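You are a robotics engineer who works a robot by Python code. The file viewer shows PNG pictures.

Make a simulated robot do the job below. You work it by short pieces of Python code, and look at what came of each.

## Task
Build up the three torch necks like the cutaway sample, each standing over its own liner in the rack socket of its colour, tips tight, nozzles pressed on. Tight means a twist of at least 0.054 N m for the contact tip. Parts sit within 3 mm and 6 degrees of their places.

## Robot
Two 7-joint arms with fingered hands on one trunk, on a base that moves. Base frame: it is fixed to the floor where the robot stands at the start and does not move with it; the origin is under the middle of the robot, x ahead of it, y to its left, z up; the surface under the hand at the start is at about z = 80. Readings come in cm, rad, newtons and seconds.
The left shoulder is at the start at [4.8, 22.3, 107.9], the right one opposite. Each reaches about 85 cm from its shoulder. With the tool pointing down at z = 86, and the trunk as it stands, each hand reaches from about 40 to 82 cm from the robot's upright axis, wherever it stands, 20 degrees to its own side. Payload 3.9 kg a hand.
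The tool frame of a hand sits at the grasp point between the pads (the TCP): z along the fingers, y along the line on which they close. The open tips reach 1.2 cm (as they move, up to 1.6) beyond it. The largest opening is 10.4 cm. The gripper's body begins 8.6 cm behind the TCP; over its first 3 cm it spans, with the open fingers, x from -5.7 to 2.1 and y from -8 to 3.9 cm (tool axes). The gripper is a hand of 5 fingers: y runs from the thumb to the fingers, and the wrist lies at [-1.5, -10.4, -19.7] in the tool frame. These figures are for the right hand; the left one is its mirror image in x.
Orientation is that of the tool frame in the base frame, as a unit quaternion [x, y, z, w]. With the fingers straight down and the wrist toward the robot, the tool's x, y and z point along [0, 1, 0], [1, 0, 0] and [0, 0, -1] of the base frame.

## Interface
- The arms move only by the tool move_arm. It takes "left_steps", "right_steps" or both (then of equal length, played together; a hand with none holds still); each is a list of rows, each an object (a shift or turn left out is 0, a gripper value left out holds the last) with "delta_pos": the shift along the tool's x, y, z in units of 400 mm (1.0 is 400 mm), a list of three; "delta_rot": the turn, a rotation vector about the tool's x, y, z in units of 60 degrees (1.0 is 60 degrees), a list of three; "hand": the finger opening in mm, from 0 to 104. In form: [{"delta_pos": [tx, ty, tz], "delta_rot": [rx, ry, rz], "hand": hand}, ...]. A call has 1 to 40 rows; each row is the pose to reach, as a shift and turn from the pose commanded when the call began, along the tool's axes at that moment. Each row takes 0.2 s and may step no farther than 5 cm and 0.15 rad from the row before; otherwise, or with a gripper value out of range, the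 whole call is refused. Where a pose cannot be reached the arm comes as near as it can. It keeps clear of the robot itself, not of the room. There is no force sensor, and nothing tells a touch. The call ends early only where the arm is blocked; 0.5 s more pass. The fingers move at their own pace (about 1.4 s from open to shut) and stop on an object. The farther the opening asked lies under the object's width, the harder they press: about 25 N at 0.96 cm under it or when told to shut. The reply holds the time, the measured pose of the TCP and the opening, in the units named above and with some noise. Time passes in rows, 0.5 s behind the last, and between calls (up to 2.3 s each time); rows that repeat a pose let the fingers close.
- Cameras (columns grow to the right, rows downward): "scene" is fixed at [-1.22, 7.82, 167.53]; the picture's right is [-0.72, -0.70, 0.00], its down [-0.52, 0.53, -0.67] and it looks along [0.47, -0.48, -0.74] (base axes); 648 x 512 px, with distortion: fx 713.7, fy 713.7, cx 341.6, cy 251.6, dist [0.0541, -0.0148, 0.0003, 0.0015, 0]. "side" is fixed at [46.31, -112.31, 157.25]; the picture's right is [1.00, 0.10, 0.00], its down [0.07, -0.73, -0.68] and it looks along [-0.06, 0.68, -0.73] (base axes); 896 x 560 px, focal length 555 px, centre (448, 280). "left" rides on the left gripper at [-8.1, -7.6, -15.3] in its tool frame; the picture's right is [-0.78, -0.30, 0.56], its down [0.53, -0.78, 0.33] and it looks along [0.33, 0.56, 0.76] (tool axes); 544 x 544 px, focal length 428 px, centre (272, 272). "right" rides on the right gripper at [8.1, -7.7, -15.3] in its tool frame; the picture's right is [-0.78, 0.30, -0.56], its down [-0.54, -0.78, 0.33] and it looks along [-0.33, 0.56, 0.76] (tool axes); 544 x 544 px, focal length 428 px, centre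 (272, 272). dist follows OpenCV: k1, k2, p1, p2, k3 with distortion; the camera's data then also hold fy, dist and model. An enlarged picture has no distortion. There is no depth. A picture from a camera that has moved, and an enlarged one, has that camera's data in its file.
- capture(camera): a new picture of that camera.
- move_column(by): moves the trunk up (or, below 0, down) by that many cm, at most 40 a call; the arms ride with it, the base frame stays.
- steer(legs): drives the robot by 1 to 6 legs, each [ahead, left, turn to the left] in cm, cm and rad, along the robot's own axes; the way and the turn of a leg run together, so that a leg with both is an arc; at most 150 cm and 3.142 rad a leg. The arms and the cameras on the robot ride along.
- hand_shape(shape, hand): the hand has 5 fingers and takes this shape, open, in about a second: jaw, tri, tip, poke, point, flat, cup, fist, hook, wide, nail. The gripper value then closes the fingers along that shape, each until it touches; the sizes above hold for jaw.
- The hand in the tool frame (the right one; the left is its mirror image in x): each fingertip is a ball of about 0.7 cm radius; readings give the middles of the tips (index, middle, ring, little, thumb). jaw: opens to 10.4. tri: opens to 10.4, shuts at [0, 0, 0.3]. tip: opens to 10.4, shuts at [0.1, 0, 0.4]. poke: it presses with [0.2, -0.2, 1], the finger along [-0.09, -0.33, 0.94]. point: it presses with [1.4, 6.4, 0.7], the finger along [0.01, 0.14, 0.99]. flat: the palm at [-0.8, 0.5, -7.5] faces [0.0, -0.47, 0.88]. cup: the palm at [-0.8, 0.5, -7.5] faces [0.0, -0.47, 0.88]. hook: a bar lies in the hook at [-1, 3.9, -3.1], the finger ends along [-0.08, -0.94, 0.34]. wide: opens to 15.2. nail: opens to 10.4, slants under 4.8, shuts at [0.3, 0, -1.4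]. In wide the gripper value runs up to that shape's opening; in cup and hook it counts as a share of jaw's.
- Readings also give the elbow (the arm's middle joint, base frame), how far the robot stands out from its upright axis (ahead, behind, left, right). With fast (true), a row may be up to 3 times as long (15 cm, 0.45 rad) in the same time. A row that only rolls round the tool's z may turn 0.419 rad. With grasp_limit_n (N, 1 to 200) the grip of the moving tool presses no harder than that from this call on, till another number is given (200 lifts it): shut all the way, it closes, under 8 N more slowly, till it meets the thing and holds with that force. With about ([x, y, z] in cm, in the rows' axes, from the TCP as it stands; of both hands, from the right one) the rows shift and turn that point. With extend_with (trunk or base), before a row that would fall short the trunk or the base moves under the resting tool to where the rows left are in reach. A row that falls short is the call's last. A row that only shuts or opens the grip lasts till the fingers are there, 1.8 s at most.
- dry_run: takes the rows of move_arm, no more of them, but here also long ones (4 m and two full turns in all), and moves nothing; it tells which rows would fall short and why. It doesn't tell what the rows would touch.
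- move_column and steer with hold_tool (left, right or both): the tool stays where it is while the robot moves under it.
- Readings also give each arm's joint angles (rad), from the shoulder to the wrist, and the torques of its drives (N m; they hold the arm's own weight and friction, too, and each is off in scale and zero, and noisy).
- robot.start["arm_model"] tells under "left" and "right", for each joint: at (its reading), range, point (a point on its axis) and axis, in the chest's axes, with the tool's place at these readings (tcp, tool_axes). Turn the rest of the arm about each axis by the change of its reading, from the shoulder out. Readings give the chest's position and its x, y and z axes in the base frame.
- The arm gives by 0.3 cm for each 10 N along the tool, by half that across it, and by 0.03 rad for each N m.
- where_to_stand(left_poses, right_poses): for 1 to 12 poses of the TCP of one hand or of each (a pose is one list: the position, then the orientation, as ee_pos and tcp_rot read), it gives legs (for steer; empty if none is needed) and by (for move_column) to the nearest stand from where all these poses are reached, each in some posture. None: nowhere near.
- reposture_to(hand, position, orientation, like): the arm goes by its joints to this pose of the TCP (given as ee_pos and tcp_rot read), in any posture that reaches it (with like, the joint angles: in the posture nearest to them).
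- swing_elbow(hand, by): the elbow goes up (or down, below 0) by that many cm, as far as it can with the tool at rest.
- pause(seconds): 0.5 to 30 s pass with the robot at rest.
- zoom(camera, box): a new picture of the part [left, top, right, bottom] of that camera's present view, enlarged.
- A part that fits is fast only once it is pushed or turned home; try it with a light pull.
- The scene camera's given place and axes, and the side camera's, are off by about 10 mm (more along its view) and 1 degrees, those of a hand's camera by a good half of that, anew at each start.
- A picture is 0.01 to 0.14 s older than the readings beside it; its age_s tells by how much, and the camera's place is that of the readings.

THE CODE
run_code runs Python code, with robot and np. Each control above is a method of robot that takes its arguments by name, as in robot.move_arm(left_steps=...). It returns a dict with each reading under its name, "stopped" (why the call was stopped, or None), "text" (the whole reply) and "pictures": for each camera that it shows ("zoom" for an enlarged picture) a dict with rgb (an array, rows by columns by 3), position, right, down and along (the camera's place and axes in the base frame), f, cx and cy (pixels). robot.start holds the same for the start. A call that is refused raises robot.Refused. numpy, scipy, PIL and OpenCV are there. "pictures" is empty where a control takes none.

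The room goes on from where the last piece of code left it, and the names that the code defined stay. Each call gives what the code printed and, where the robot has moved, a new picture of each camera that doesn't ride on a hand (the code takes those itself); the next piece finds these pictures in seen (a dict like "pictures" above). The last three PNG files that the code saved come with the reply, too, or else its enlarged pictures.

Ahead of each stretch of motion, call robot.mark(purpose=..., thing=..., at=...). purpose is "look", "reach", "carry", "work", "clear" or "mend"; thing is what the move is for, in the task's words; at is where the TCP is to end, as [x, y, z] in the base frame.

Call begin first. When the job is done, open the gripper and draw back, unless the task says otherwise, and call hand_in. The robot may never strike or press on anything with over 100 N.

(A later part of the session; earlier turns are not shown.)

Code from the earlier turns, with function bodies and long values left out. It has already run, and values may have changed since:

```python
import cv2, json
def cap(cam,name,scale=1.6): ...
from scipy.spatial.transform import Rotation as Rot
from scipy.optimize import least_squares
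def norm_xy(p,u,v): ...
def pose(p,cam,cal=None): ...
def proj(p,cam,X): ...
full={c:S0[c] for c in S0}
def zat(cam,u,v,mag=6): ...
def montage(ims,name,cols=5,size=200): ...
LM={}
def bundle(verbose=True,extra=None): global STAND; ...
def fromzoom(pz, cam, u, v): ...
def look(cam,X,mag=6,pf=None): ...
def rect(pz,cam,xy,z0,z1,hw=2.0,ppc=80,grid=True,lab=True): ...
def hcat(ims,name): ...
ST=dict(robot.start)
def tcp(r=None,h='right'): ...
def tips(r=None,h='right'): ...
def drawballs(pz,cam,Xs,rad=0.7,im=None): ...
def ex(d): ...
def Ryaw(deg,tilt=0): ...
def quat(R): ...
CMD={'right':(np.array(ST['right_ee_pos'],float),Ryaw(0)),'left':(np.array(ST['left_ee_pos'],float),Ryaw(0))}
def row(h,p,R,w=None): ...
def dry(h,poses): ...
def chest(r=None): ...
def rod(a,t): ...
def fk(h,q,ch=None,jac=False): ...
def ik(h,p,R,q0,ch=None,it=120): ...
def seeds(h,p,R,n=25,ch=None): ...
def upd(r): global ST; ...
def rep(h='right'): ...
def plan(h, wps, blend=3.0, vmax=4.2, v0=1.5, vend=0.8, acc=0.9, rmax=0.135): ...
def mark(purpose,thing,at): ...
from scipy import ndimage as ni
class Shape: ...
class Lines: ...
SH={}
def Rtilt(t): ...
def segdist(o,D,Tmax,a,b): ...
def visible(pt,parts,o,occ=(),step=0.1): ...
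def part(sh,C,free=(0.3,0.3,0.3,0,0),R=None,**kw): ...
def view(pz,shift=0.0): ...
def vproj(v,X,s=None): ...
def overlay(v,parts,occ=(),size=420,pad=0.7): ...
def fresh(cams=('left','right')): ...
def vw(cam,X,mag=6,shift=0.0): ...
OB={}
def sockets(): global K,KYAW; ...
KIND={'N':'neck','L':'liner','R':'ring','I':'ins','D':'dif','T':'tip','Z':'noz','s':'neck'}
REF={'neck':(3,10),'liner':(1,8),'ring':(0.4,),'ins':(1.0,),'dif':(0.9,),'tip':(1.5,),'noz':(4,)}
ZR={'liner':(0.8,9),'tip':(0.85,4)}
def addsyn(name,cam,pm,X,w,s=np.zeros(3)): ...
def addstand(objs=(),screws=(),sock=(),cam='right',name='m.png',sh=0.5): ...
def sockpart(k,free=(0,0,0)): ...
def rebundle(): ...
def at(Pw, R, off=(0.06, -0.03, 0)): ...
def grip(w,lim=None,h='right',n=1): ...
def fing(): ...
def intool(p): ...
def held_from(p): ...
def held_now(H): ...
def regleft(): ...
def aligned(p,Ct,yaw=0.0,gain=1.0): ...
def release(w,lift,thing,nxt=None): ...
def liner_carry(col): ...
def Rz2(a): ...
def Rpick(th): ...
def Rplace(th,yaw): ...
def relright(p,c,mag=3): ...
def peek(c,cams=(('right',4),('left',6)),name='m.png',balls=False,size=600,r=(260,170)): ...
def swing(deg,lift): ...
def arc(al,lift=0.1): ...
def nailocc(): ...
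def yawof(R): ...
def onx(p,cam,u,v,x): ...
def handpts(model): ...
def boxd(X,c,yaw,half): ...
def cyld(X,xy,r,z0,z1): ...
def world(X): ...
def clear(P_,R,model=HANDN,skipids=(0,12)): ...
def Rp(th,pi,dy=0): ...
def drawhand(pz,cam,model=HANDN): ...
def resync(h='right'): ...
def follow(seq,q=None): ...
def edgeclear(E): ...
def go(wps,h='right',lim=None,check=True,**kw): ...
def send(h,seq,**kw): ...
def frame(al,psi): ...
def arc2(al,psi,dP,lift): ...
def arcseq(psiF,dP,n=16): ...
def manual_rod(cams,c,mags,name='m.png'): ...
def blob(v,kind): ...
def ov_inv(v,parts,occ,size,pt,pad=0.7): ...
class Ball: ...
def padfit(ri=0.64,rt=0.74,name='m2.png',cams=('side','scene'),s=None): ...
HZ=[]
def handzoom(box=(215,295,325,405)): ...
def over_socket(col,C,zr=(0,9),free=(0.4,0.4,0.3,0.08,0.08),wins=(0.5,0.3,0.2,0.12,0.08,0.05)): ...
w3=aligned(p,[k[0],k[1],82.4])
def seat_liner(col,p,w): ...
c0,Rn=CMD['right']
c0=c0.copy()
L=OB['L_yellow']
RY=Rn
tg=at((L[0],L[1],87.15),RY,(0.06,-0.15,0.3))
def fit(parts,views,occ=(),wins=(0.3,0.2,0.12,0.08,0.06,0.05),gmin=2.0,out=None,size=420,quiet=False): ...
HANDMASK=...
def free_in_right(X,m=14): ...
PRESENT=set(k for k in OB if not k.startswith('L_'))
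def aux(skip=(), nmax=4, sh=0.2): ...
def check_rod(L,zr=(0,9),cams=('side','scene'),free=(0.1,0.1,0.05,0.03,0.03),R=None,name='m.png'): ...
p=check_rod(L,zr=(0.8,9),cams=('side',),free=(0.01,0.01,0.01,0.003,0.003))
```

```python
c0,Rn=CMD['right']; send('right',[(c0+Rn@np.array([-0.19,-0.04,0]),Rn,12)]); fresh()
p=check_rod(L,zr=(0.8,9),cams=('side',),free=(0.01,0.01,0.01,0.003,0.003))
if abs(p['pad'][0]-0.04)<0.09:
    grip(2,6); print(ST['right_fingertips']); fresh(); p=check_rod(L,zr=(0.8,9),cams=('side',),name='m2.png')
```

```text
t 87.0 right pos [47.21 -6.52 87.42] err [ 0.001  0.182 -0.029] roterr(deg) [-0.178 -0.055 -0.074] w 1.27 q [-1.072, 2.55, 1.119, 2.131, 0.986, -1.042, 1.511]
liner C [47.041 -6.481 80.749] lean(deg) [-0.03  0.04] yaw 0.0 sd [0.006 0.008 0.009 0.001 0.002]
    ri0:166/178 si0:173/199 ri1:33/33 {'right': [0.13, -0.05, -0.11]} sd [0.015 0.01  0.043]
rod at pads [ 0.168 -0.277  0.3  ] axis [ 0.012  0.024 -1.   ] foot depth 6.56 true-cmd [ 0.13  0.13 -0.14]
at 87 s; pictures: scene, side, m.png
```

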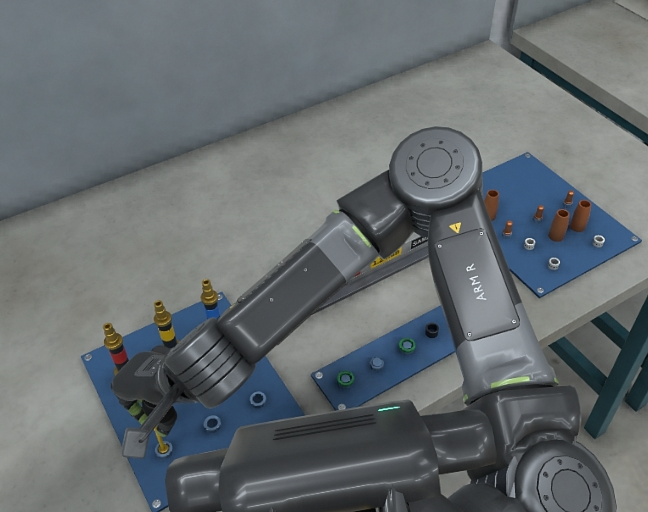

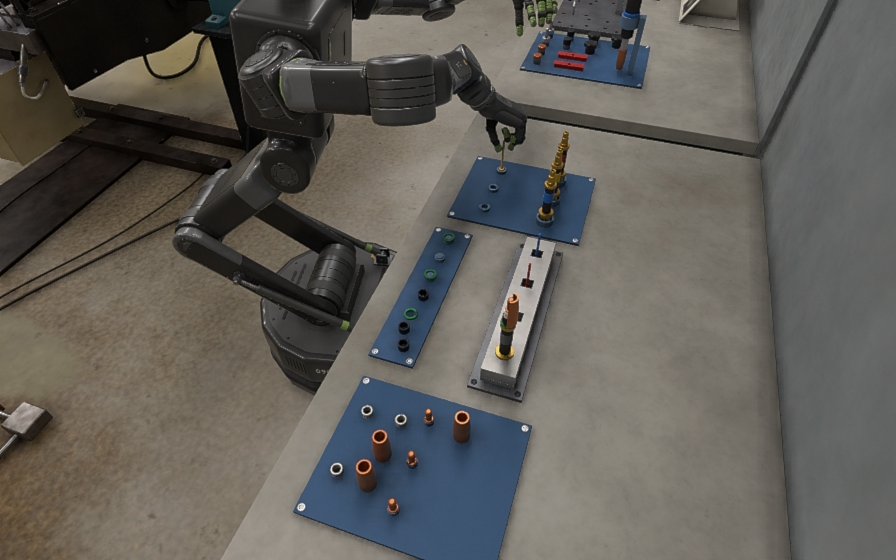

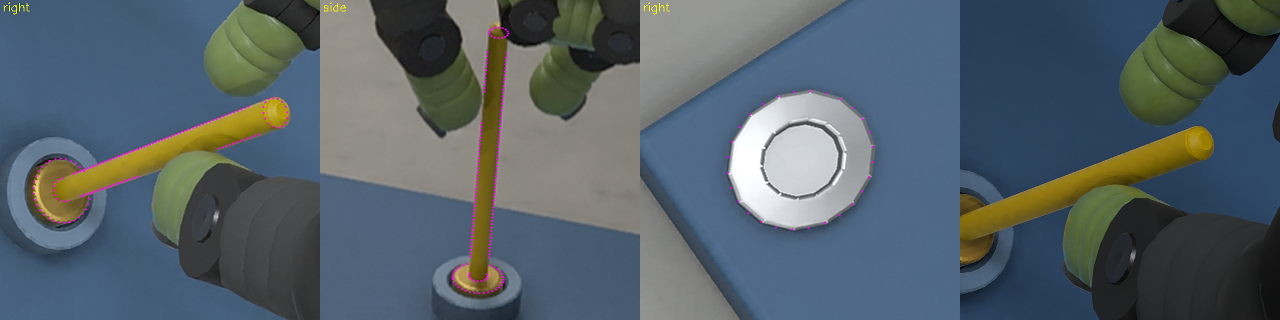

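```python
def pads_vs(p,cams=('side',),name='m2.png',s0=None,zrel=None):
    t,R=tcp(); T=tips(); ims=[]; mid=(T[0]+T[4])/2
    v=vw('right',mid-[0,0,0.5],4,0.15); vs=[v]+[vw(c_,mid) for c_ in cams]
    bs=[part(Ball(r_,R@d,-0.1),T[i]+[0,0,0.08],(0.2,0.2,0.2),name='pad%d'%i,w=2) for i,r_,d in [(0,0.62,[0,-0.6,0.8]),(4,0.72,[0,0.5,0.85])]]
    q=dict(p); q['free']=np.zeros(6)
    fit([q],[v],fing(),quiet=True)
    for b in bs: b['C']=b['C']+v['s']
    v['shift']=0
    fit([q]+bs,vs,out=ims,size=480,wins=(0.2,0.15,0.1,0.07,0.05),quiet=True); montage(ims,name,3,480)
    I,Th=bs[0]['C'],bs[1]['C']; m=(I+Th)/2; a_=q['R'][:,2]; X=q['C']+a_*((m-q['C'])@a_)
    d=R.T@(X-m); print('part minus pad middle (tool)',d.round(3),'pads',(R.T@(I-t-v['s'])).round(2),(R.T@(Th-t-v['s'])).round(2),[b['q'] for b in bs]); return d
d=pads_vs(p)
```

```text
part minus pad middle (tool) [ 0.089 -0.273 -0.005] pads [0.18 1.25 0.14] [ 0.   -1.3   0.32] [{'right': 0.74, 'side': 0.92}, {'right': 0.76, 'side': 0.41}]
at 87 s; pictures: m2.png
```

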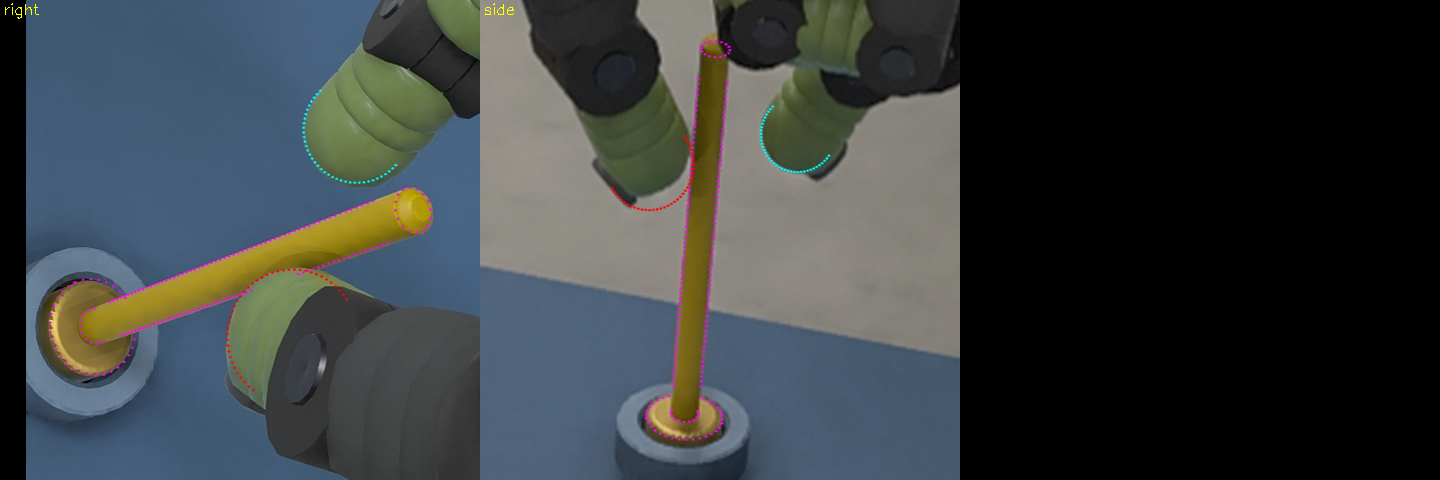

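```python
grip(2,6); print(ST['right_fingertips']); h1=handzoom()
upd(robot.pause(seconds=1.5)); rep(); print(ST['right_fingertips']); fresh()
p=check_rod(L,zr=(0.8,9),cams=('side','scene'),name='m2.png',free=(0.1,0.1,0.1,0.03,0.03)); montage([h1,HZ[-1]],'m.png',2,500)
```

```text
t 88.4 right pos [47.21 -6.51 87.42] err [ 0.001  0.192 -0.029] roterr(deg) [-0.178 -0.055 -0.074] w 0.26 q [-1.072, 2.55, 1.119, 2.131, 0.986, -1.042, 1.511]
[[0.11, 0.78, 0.47], [-0.9, -0.36, -5.27], [-2.49, -0.62, -6.12], [-3.62, -0.81, -6.54], [0.04, -0.61, 0.3]]
t 89.9 right pos [47.21 -6.51 87.42] err [ 0.001  0.192 -0.029] roterr(deg) [-0.178 -0.055 -0.074] w 0.26 q [-1.072, 2.55, 1.119, 2.131, 0.986, -1.042, 1.511]
[[0.11, 0.78, 0.47], [-0.77, -0.09, -5.77], [-2.53, -0.36, -6.52], [-3.61, -0.48, -7.05], [0.04, -0.61, 0.3]]
liner C [47.053 -6.487 80.875] lean(deg) [2.74 1.65] yaw -0.0 sd [0.009 0.007 0.01  0.002 0.002]
    ri0:117/132 si0:144/156 sc0:103/123 ri1:33/33 {'right': [0.1, -0.05, 0.03]} sd [0.014 0.009 0.048]
rod at pads [0.232 0.1   0.3  ] axis [ 0.027  0.078 -0.997] foot depth 6.56 true-cmd [ 0.1   0.14 -0.  ]
at 90 s; pictures: scene, side, m2.png, m.png
```

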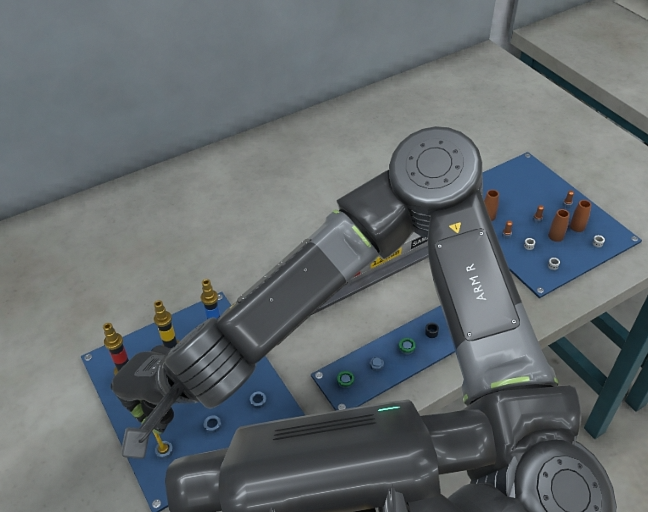

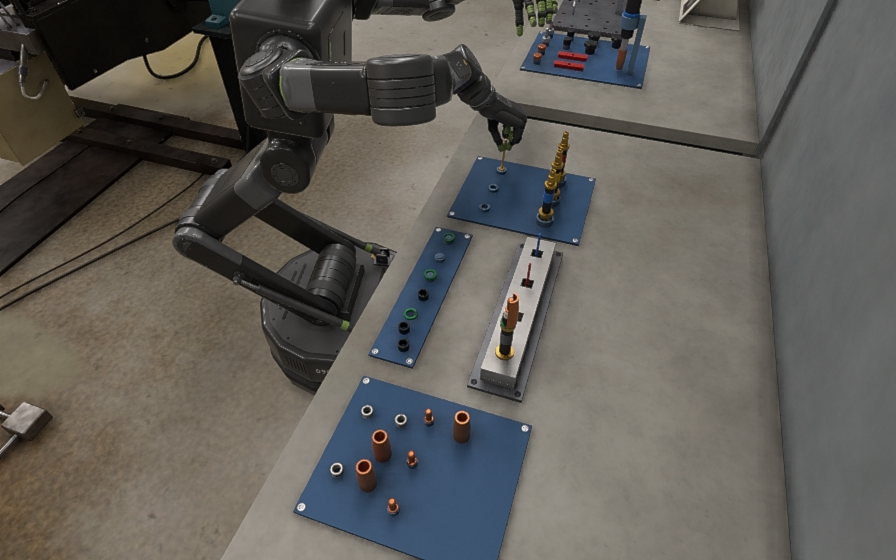

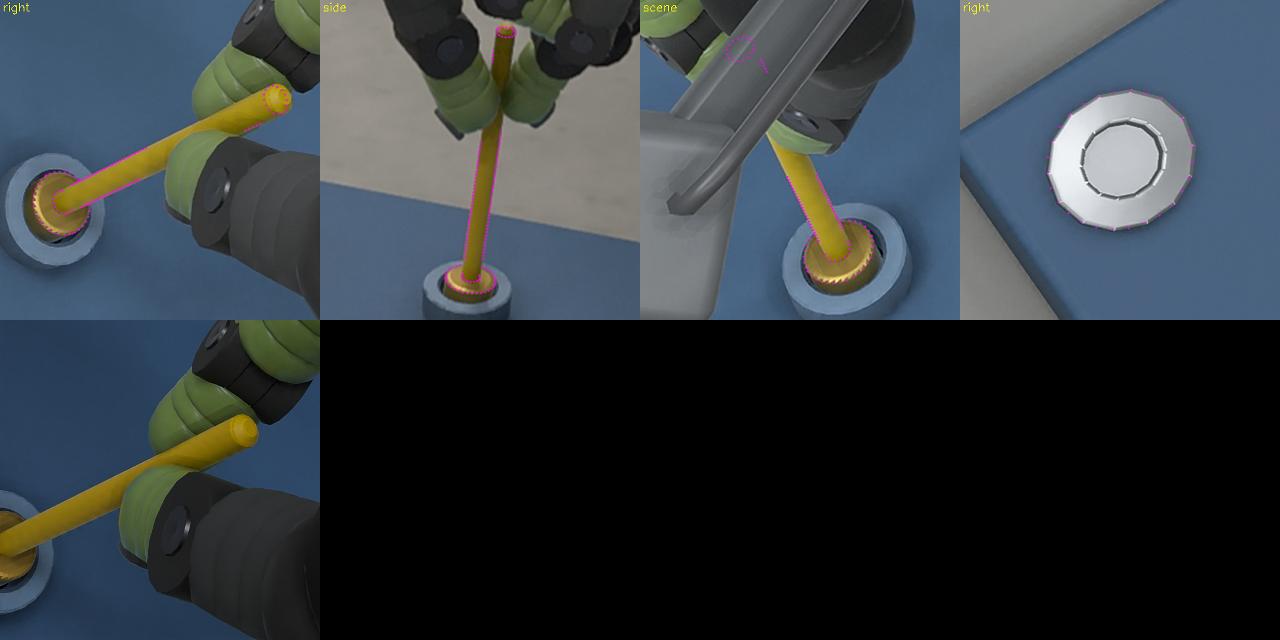

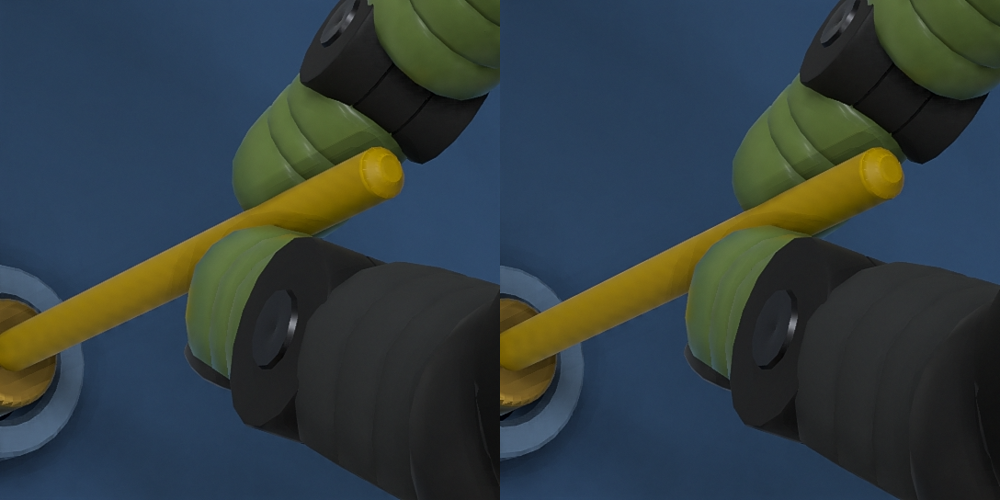

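```python
mark('mend','yellow liner',CMD['right'][0])
grip(12); c0,Rn=CMD['right']; send('right',[(c0+Rn@np.array([0.12,-0.25,0]),Rn,12)]); print(ST['right_fingertips']); fresh()
p=check_rod(L,zr=(0.8,9),cams=('side','scene'),free=(0.1,0.1,0.01,0.003,0.003)); d=pads_vs(p)
```

```text
t 91.2 right pos [47.21 -6.51 87.42] err [ 0.001  0.192 -0.029] roterr(deg) [-0.178 -0.055 -0.074] w 1.29 q [-1.072, 2.55, 1.119, 2.131, 0.986, -1.042, 1.511]
t 91.9 right pos [46.87 -6.54 87.43] err [-0.067  0.11  -0.015] roterr(deg) [ 0.002 -0.196  0.087] w 1.3 q [-1.07, 2.548, 1.119, 2.143, 0.983, -1.047, 1.52]
[[0.1, 1.28, 0.38], [-0.92, -0.28, -4.71], [-2.48, -0.66, -5.6], [-3.59, -0.77, -6.18], [-0.05, -1.31, 0.24]]
liner C [47.078 -6.472 80.753] lean(deg) [-0.04  0.1 ] yaw 0.0 sd [0.007 0.006 0.008 0.001 0.001]
    ri0:168/181 si0:174/200 sc0:115/167 ri1:29/33 {'right': [0.11, -0.05, -0.17]} sd [0.013 0.008 0.038]
rod at pads [0.096 0.117 0.3  ] axis [ 0.015  0.027 -1.   ] foot depth 6.51 true-cmd [ 0.04  0.06 -0.19]
part minus pad middle (tool) [-0.031  0.106  0.002] pads [0.18 1.28 0.13] [ 0.06 -1.22  0.04] [{'right': 0.79, 'side': 0.87}, {'right': 0.83, 'side': 0.82}]
at 92 s; pictures: scene, side, m.png, m2.png
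```

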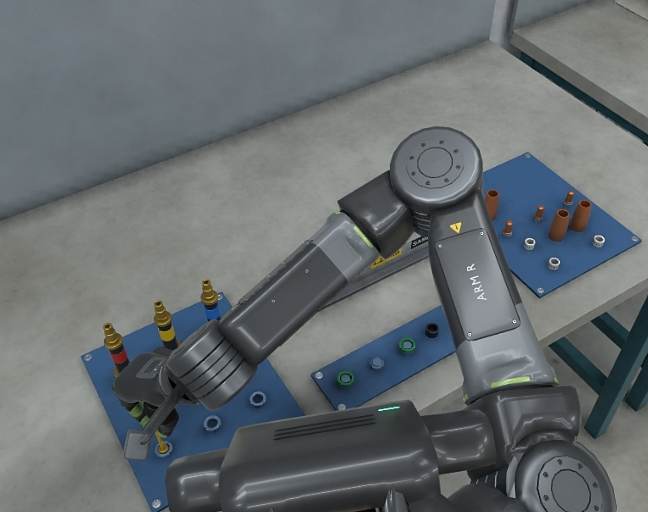

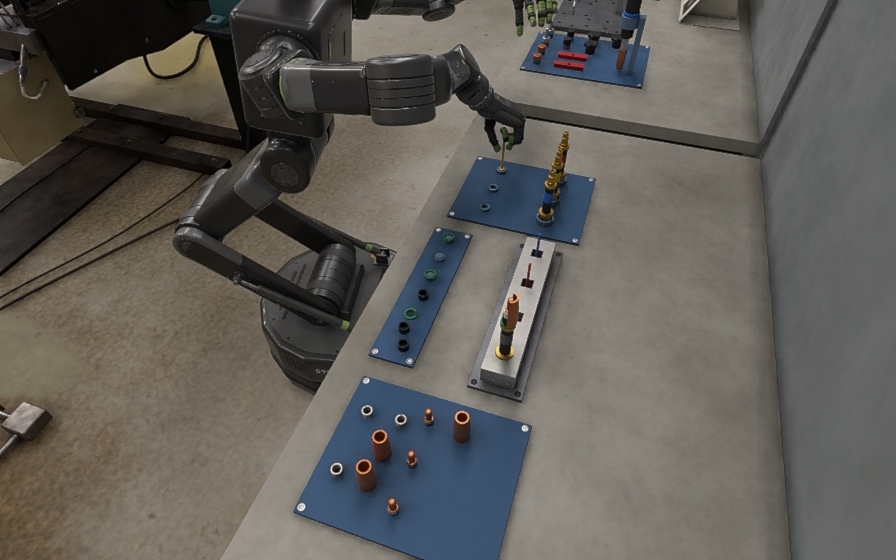

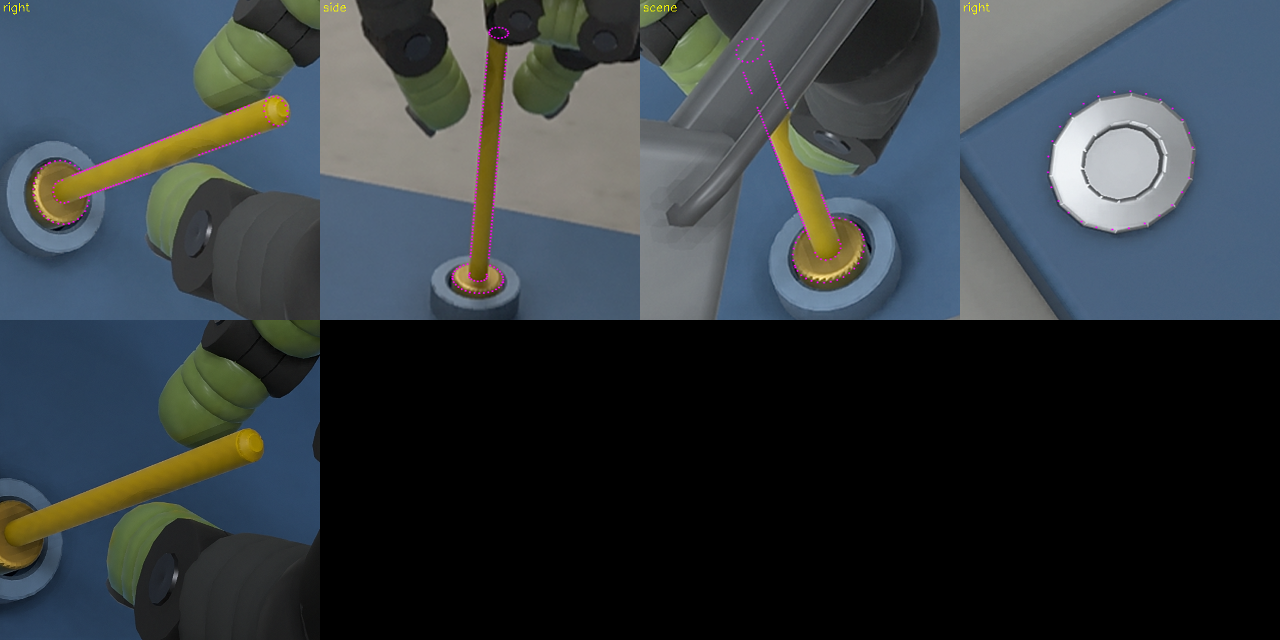

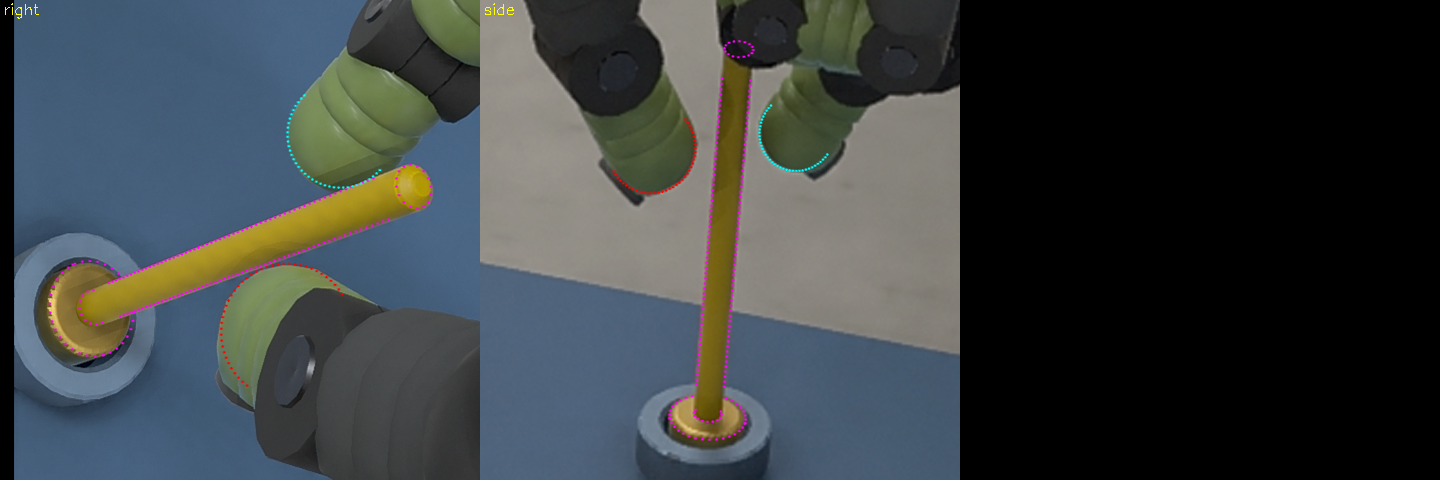

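```python
grip(2,6); print(ST['right_fingertips']); fresh()
p=check_rod(p['C'],zr=(0.8,9),cams=('side','scene'),name='m2.png',free=(0.1,0.1,0.1,0.03,0.03)); montage([HZ[0],h1,HZ[-1]],'m.png',3,420); d=pads_vs(p,name='m3.png')
```

```text
t 93.3 right pos [46.9  -6.56 87.43] err [-0.037  0.09  -0.015] roterr(deg) [-0.157 -0.216 -0.076] w 0.34 q [-1.07, 2.548, 1.119, 2.142, 0.983, -1.047, 1.518]
[[0.24, 0.66, 0.45], [-0.87, -0.4, -5.24], [-2.45, -0.7, -6.03], [-3.61, -0.68, -6.56], [0.05, -0.83, 0.34]]
liner C [46.973 -6.492 80.837] lean(deg) [0.48 0.77] yaw -0.0 sd [0.009 0.008 0.012 0.002 0.002]
    ri0:117/132 si0:137/161 sc0:97/115 ri1:32/33 {'right': [0.07, -0.03, 0.01]} sd [0.014 0.008 0.047]
rod at pads [0.158 0.089 0.3  ] axis [ 0.022  0.039 -0.999] foot depth 6.6 true-cmd [ 0.04  0.06 -0.01]
part minus pad middle (tool) [ 0.057 -0.017  0.001] pads [0.21 0.83 0.28] [ 0.05 -0.66  0.13] [{'right': 1.0, 'side': 0.77}, {'right': 0.8, 'side': 0.8}]
at 93 s; pictures: scene, side, m2.png, m.png, m3.png
```

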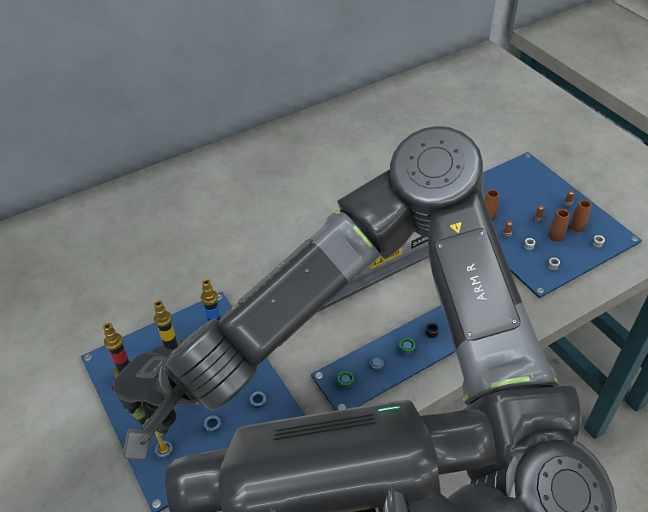

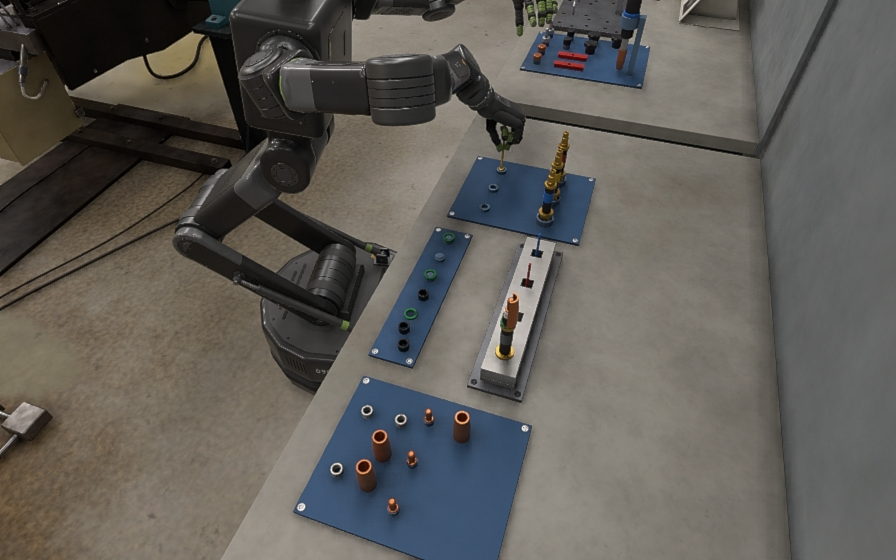

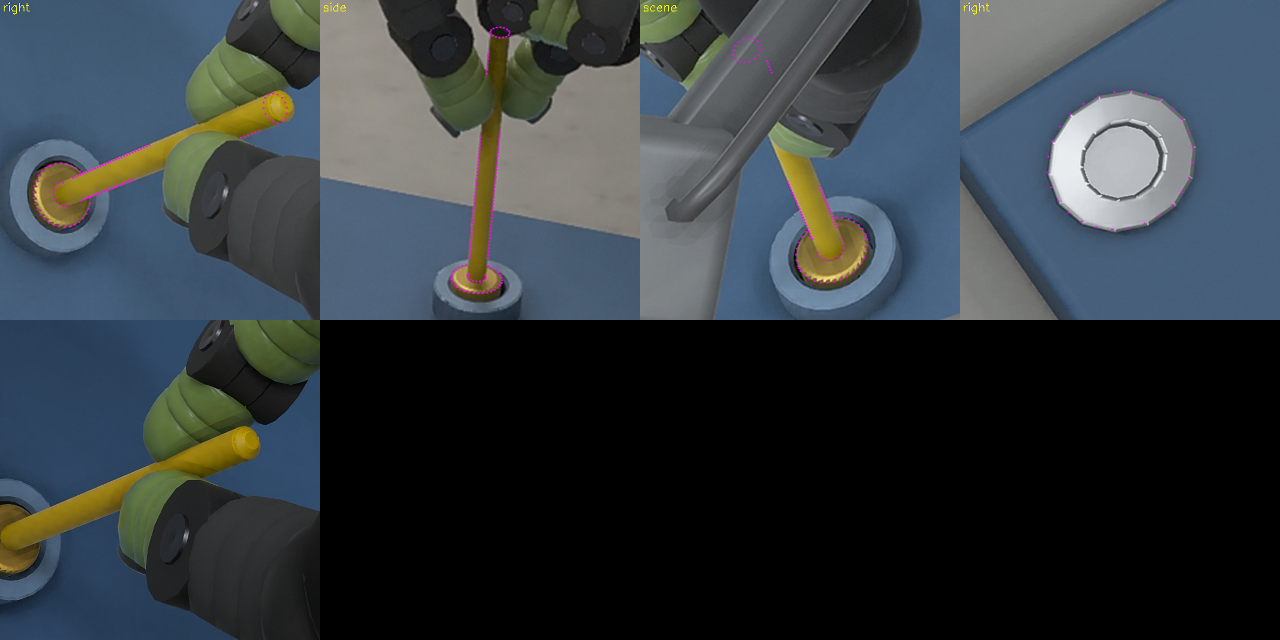

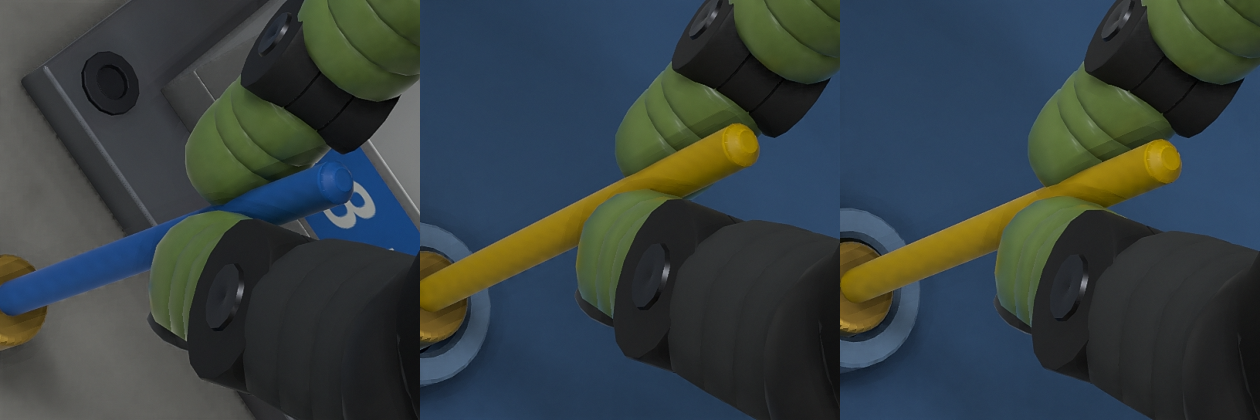

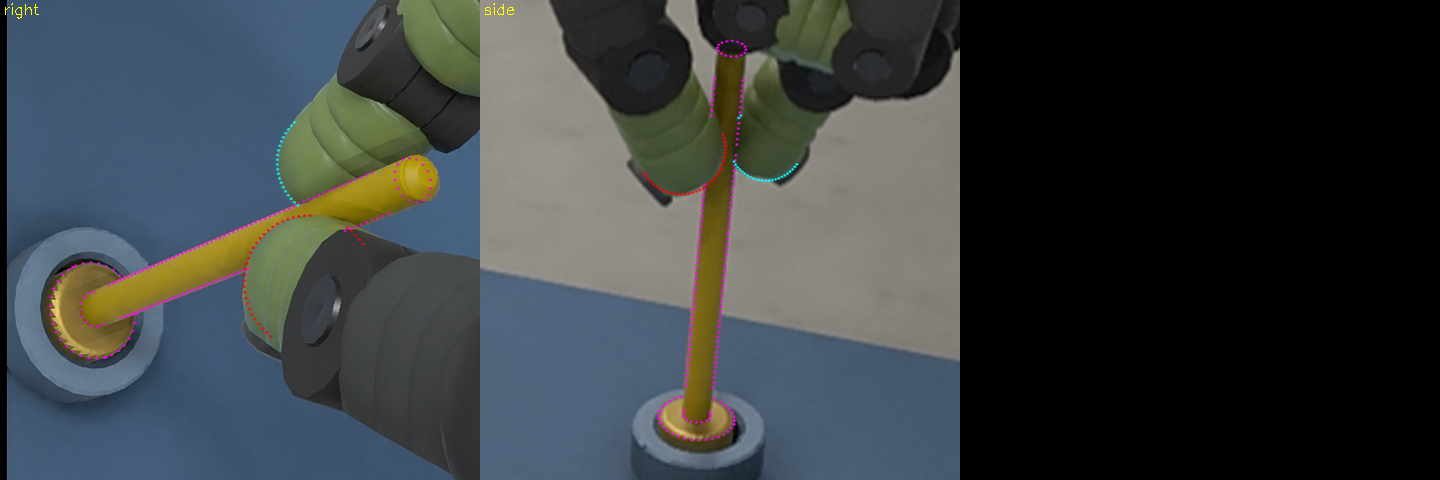

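```python
def rodmask(im):
    im=im.astype(int); return (im[...,0]>im[...,2]+70)&(im[...,0]>im[...,1]+8)
def rodtop(im):
    m=ni.binary_opening(rodmask(im),iterations=3); m[:,:330]=False; ys,xs=np.nonzero(m); return np.array([xs.mean(),ys.mean()]) if len(xs) else np.array([0,0])
t0=rodtop(HZ[-1]); k=K['yellow']; mark('carry','yellow liner',k*[1,1,0]+[0,0,87.8])
C=p['C']; w1=aligned(p,C+[0,0,2.4],gain=0); w2=aligned(p,[46.3,-28,83.2],gain=0)
Hh=held_from(p)
go([w1,w2],blend=1.0,v0=0.5,vend=1.2,acc=0.5,vmax=3.0); t1=rodtop(handzoom()); print(t0,t1,ST['right_fingertips'])
if np.linalg.norm(t1-t0)<20:
    p['C'],p['R']=held_now(Hh)
    go([aligned(p,[46.5,-42,85.8]),aligned(p,[k[0]-0.5,k[1]+0.3,86.0]),aligned(p,[k[0],k[1],84.75])],blend=2.5,v0=1.2,vend=0.4,acc=0.5,vmax=3.0); fresh(); handzoom()
    p=over_socket('yellow',np.array([k[0],k[1],84.75]))
else: montage(HZ[-2:],'m.png',2,500)
```

```text
t 96.7 right pos [ 46.26 -28.17  89.77] err [-0.004 -0.011 -0.037] roterr(deg) [-0.157 -0.216 -0.076] w 0.17 q [-0.7, 1.89, 0.771, 2.171, 1.251, -0.833, 0.771]
[383.169 220.87 ] [383.834 224.671] [[0.07, 0.83, 0.4], [-0.87, -0.36, -5.45], [-2.55, -0.63, -6.11], [-3.76, -0.8, -6.65], [0.05, -0.99, 0.3]]
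t 99.8 right pos [ 51.13 -52.13  91.2 ] err [-0.075  0.039 -0.154] roterr(deg) [-0.067 -0.121  0.179] w 0.22 q [-0.658, 1.733, 0.752, 1.445, 1.937, -0.894, -0.361]
liner C [ 51.004 -51.963  84.677] lean(deg) [ 1.2  -0.13] yaw 0.0 sd [0.008 0.009 0.014 0.002 0.002]
    ri0:165/171 ri1:76/78 si0:71/190 si1:36/70 sc0:182/195 sc1:64/65 {'right': [-0.02, -0.04, -0.02]} sd [0.025 0.015 0.053]
off [-0.292 -0.042  0.325] {'right': 0.96, 'side': 0.37, 'scene': 0.93}
at 100 s; pictures: scene, side, m.png
```

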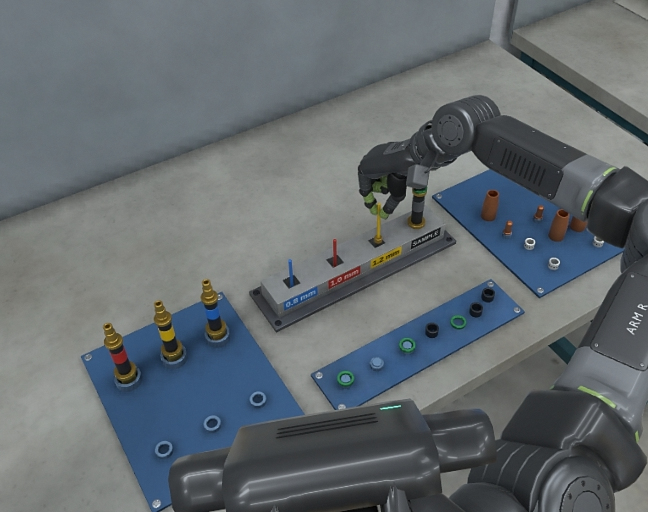

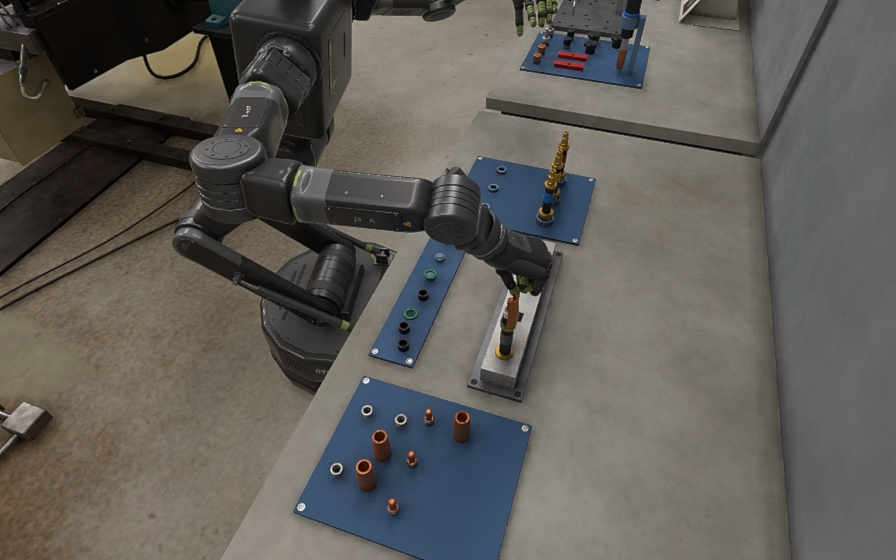

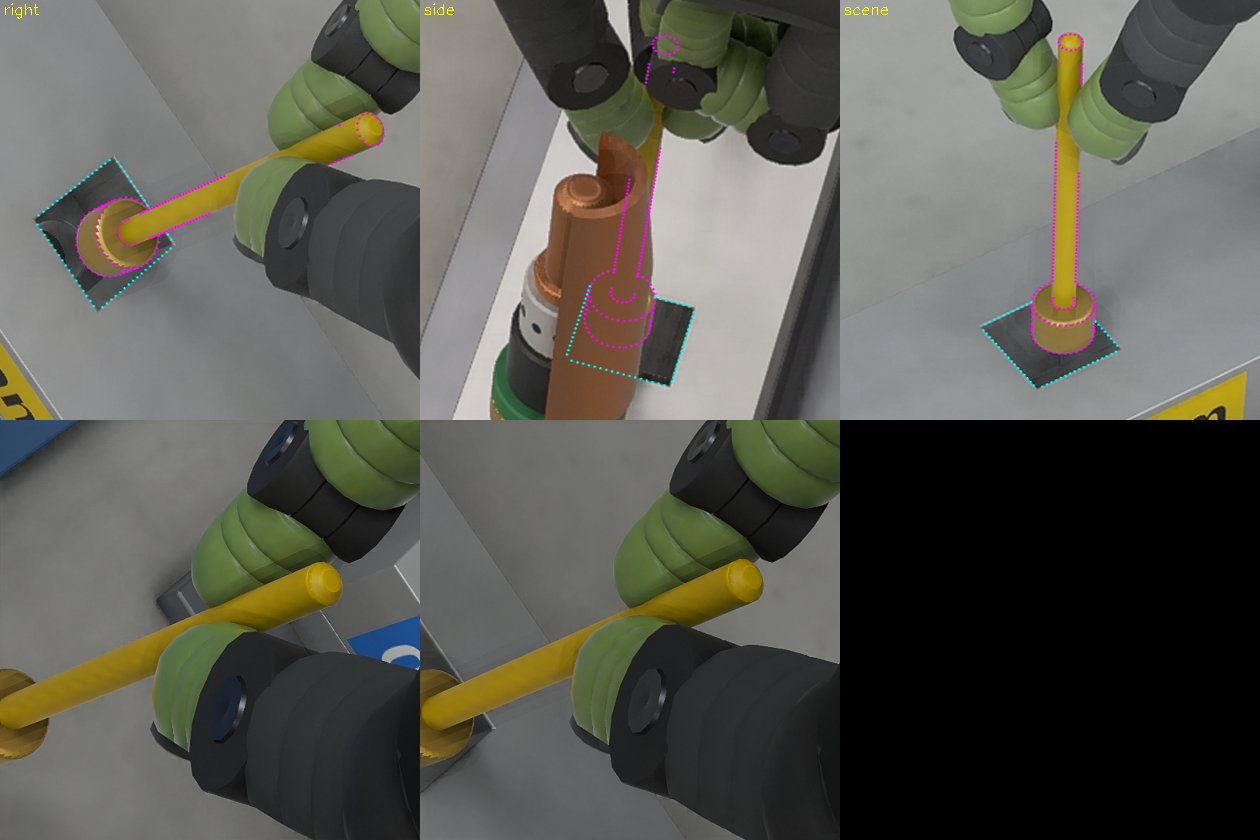

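```python
fresh(); pf=full['left']
approx={'N_red':(537,442,624,545),'N_yellow':(571,373,648,472),'N_blue':(600,316,668,411)}
# first guess from the necks' tops and feet, the sample and the sockets
P3=[];P2=[]
for k_,(u1,v1,u2,v2) in approx.items(): P3+= [OB[k_]+[0,0,13],OB[k_]+[0,0,3]];P2+=[(u1/1.6,v1/1.6),(u2/1.6,v2/1.6)]
P3+=[K['blue'],K['red'],K['yellow'],LM['A_fl'],OB['samp']+[0,0,3]];P2+=[(682/1.6,311/1.6),(699/1.6,264/1.6),(713/1.6,224/1.6),(545/1.6,611/1.6),(725/1.6,184/1.6)]
N2=np.array([norm_xy(pf,*q_) for q_ in P2]); P3=np.array(P3)
def pnp(P3,N2,o0,R0_,sig=0.1):
    def r(x):
        q=(P3-o0-x[:3])@(R0_@Rot.from_rotvec(x[3:]).as_matrix()); return np.concatenate([((q[:,:2]/q[:,2:]-N2)*q[:,2:]).ravel()/sig,x[:3]/1.0,x[3:]/0.02])
    s=least_squares(r,np.zeros(6),loss='soft_l1'); print('pnp',s.x[:3],np.degrees(s.x[3:]),'rms',np.sqrt(np.mean((s.fun[:-6]*sig)**2)))
    return o0+s.x[:3],R0_@Rot.from_rotvec(s.x[3:]).as_matrix()
LEFT=pnp(P3,N2,*pose(pf,'left'))
_pose=pose
def pose(p,cam,cal=None):
    return LEFT if cam=='left' and p.get('parked') else _pose(p,cam,cal)
_zat=zat
def zat(cam,u,v,mag=6):
    p=_zat(cam,u,v,mag); p['parked']=True; return p
def fresh(cams=('left','right')):
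    for c in cams: full[c]=robot.capture(camera=c)['pictures'][c]; full[c]['parked']=True
fresh(); P3=[];N2=[];ims=[]
feats=[(part('neck',OB[k_],(.3,.3,.3,.01,.01)),(3,10),3) for k_ in approx]+[(part('neck',OB['samp'],(.3,.3,.3,.01,.01),zr=(0,9.5)),(3,8),5),(sockpart('blue',(.3,.3,.3)),(0,),6),(sockpart('red',(.3,.3,.3)),(0,),6),(part('washer',LM['A_fl']),(0,),6),(part('noz',OB['Z1']),(3,),6),(part('ring',OB['R1']),(0.3,),6)]
for q,hs,m in feats:
    C0=q['C'].copy(); uv=proj(full['left'],'left',C0)
    if not(5<uv[0]<539 and 5<uv[1]<539): continue
    v=vw('left',C0+[0,0,np.mean(hs)],m); fit([q],[v],out=ims,size=300,quiet=True,wins=(0.25,0.15,0.1,0.06))
    for h in hs:
        X=(q['C']+q['R'][:,2]*h-v['o'])@v['R']; P3.append(C0+[0,0,h]);N2.append(X[:2]/X[2])
LEFT=pnp(np.array(P3),np.array(N2),*LEFT,0.03); montage(ims,'m2.png',4,300)
def over_socket(col,C,zr=(0,9),free=(0.4,0.4,0.3,0.08,0.08),wins=(0.5,0.3,0.2,0.12,0.08,0.05)):
    c=C+[0,0,3.5+zr[0]/3]; ims=[]; p=part('liner',C,free,name='liner',zr=zr)
    vs=[vw('right',c,3,0.1),vw('left',c,6,0.1),vw('scene',c)]+([vw('side',c)] if col!='yellow' else [])
    fit([p,sockpart(col)],vs,fing(),out=ims,wins=wins); montage(ims+HZ[-2:],'m.png',3,420); print('off',p['C']-K[col],p['q']); return p
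p=over_socket('yellow',np.array([k[0],k[1],84.75]))
```

```text
pnp [ 1.577 -1.51   0.208] [-0.381  1.073  0.106] rms 0.14726205276005866
pnp [ 0.101  0.072 -0.562] [ 0.334 -0.102 -0.131] rms 0.1037193932134224
liner C [ 51.01  -51.974  84.638] lean(deg) [ 1.48 -0.3 ] yaw 0.0 sd [0.011 0.012 0.017 0.002 0.002]
    ri0:160/168 ri1:77/78 le0:172/193 le1:38/69 sc0:185/194 sc1:64/65 {'left': [-0.01, 0.03, 0.05], 'right': [-0.04, -0.04, 0.01]} sd [0.017 0.085 0.034 0.025 0.015 0.051]
off [-0.286 -0.053  0.286] {'right': 0.95, 'left': 0.89, 'scene': 0.95}
at 100 s; pictures: m2.png, m.png
```

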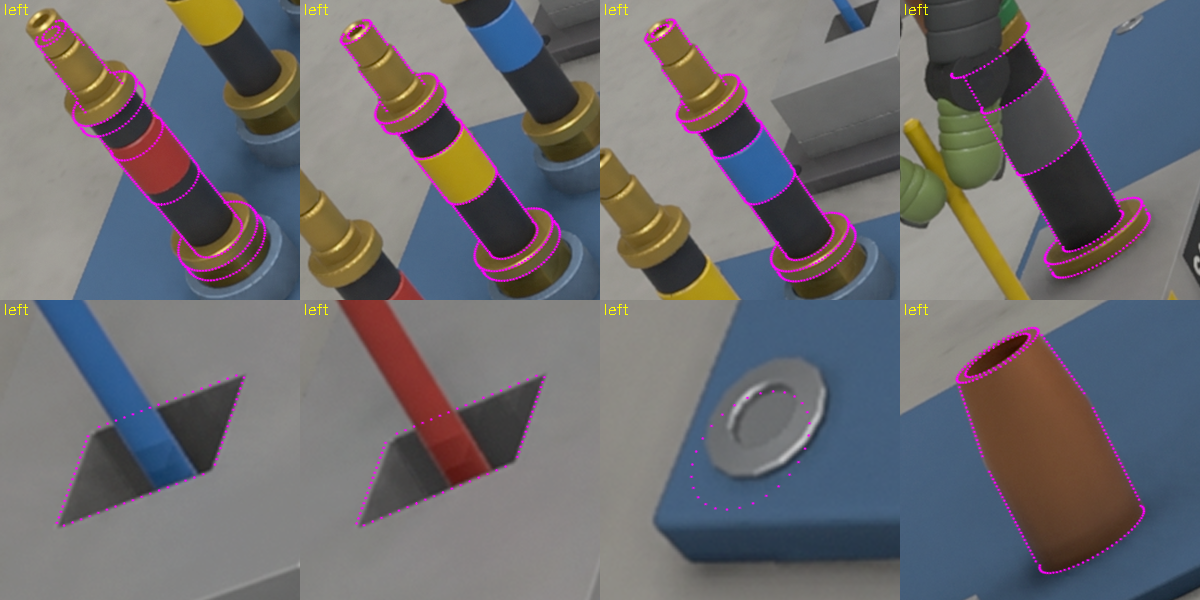

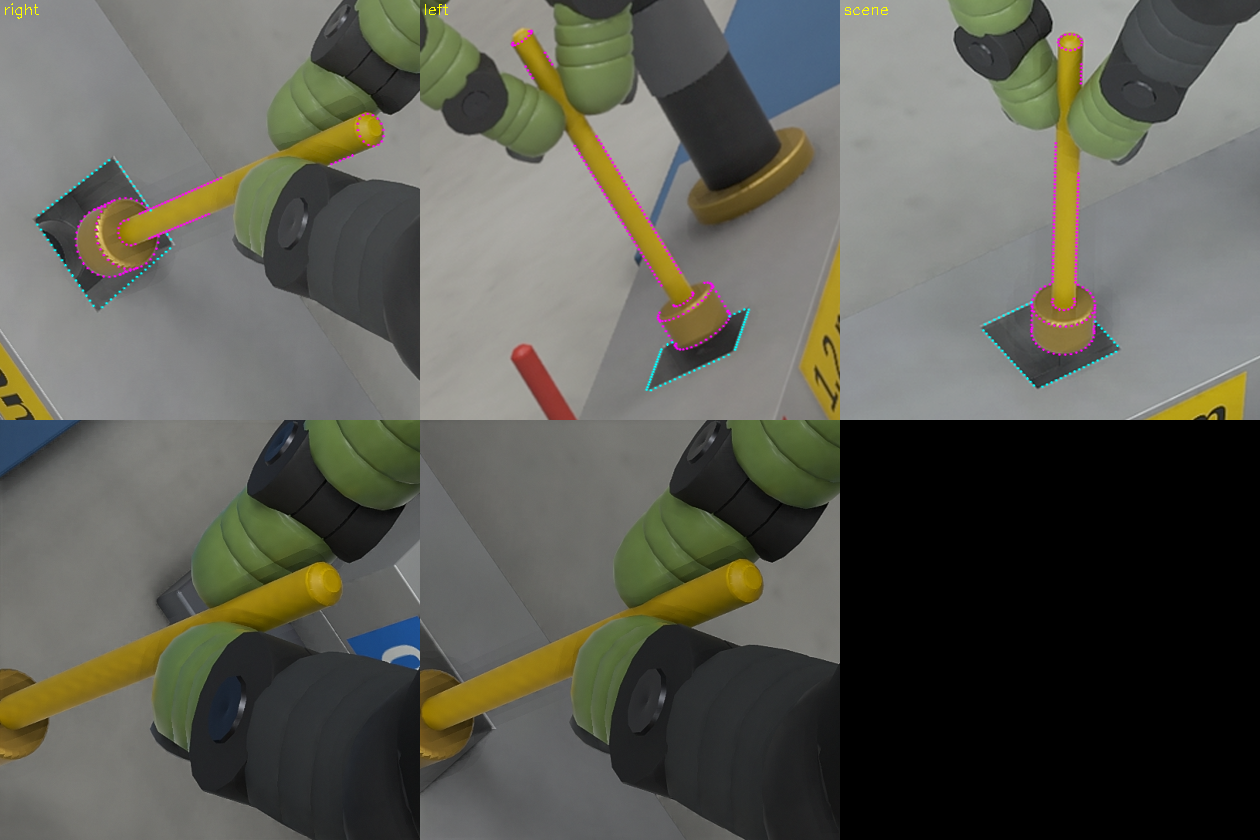

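```python
wf=aligned(p,[k[0],k[1],81.1]); cl=clear(*wf); print({n:v for n,v in cl.items() if v[0]<4})
assert cl['samp'][0]>0.8
w1=aligned(p,[k[0],k[1],84.2],gain=0.7); w2=aligned(p,[k[0],k[1],83.2]); w3=aligned(p,[k[0],k[1],82.4])
send('right',[w1+(2,),w2+(2,),w3+(2,)]); fresh(); handzoom()
p=over_socket('yellow',np.array([k[0],k[1],82.4]),zr=(2.0,9),free=(0.3,0.3,0.2,0.04,0.04),wins=(0.3,0.2,0.12,0.08,0.05))
```

```text
{'samp': (0.6, 11)}
Traceback (most recent call last):
  File "code73", line 3, in <module>
    assert cl['samp'][0]>0.8
           ^^^^^^^^^^^^^^^^^
AssertionError
at 100 s; pictures: none, as the robot has not moved
```

```python
for dy in [0,-5,-10,-15,-20]: print(dy,clear(*aligned(p,[k[0],k[1],81.1],dy))['samp'])
dy=-12
w0=aligned(p,[k[0]-0.1,k[1],84.6],dy*0.3,gain=0.4); w1=aligned(p,[k[0],k[1],84.1],dy*0.65,gain=0.8); w2=aligned(p,[k[0],k[1],83.2],dy*0.9); w3=aligned(p,[k[0],k[1],82.45],dy)
send('right',[w0+(2,),w1+(2,),w2+(2,),w3+(2,)]); fresh(); handzoom()
p=over_socket('yellow',np.array([k[0],k[1],82.45]),zr=(2.0,9),free=(0.3,0.3,0.2,0.04,0.04),wins=(0.3,0.2,0.12,0.08,0.05))
```

```text
0 (0.6, 11)
-5 (0.64, 11)
-10 (0.65, 11)
-15 (0.67, 11)
-20 (0.73, 11)
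t 101.0 right pos [ 51.17 -51.97  89.04] err [-0.114  0.112 -0.13 ] roterr(deg) [ 0.04  -0.271 -0.215] w 0.22 q [-0.621, 1.679, 0.689, 1.581, 1.637, -0.792, 0.038]
liner C [ 51.152 -51.924  82.461] lean(deg) [ 0.12 -0.37] yaw 0.0 sd [0.024 0.031 0.025 0.003 0.005]
    ri0:64/66 ri1:68/72 le0:100/102 le1:52/78 sc0:78/83 sc1:71/79 {'left': [-0.02, 0.03, 0.02], 'right': [-0.06, -0.04, 0.06]} sd [0.02  0.09  0.036 0.029 0.024 0.059]
off [-0.144 -0.003 -1.891] {'right': 0.97, 'left': 0.98, 'scene': 0.94}
at 101 s; pictures: scene, side, m.png
```

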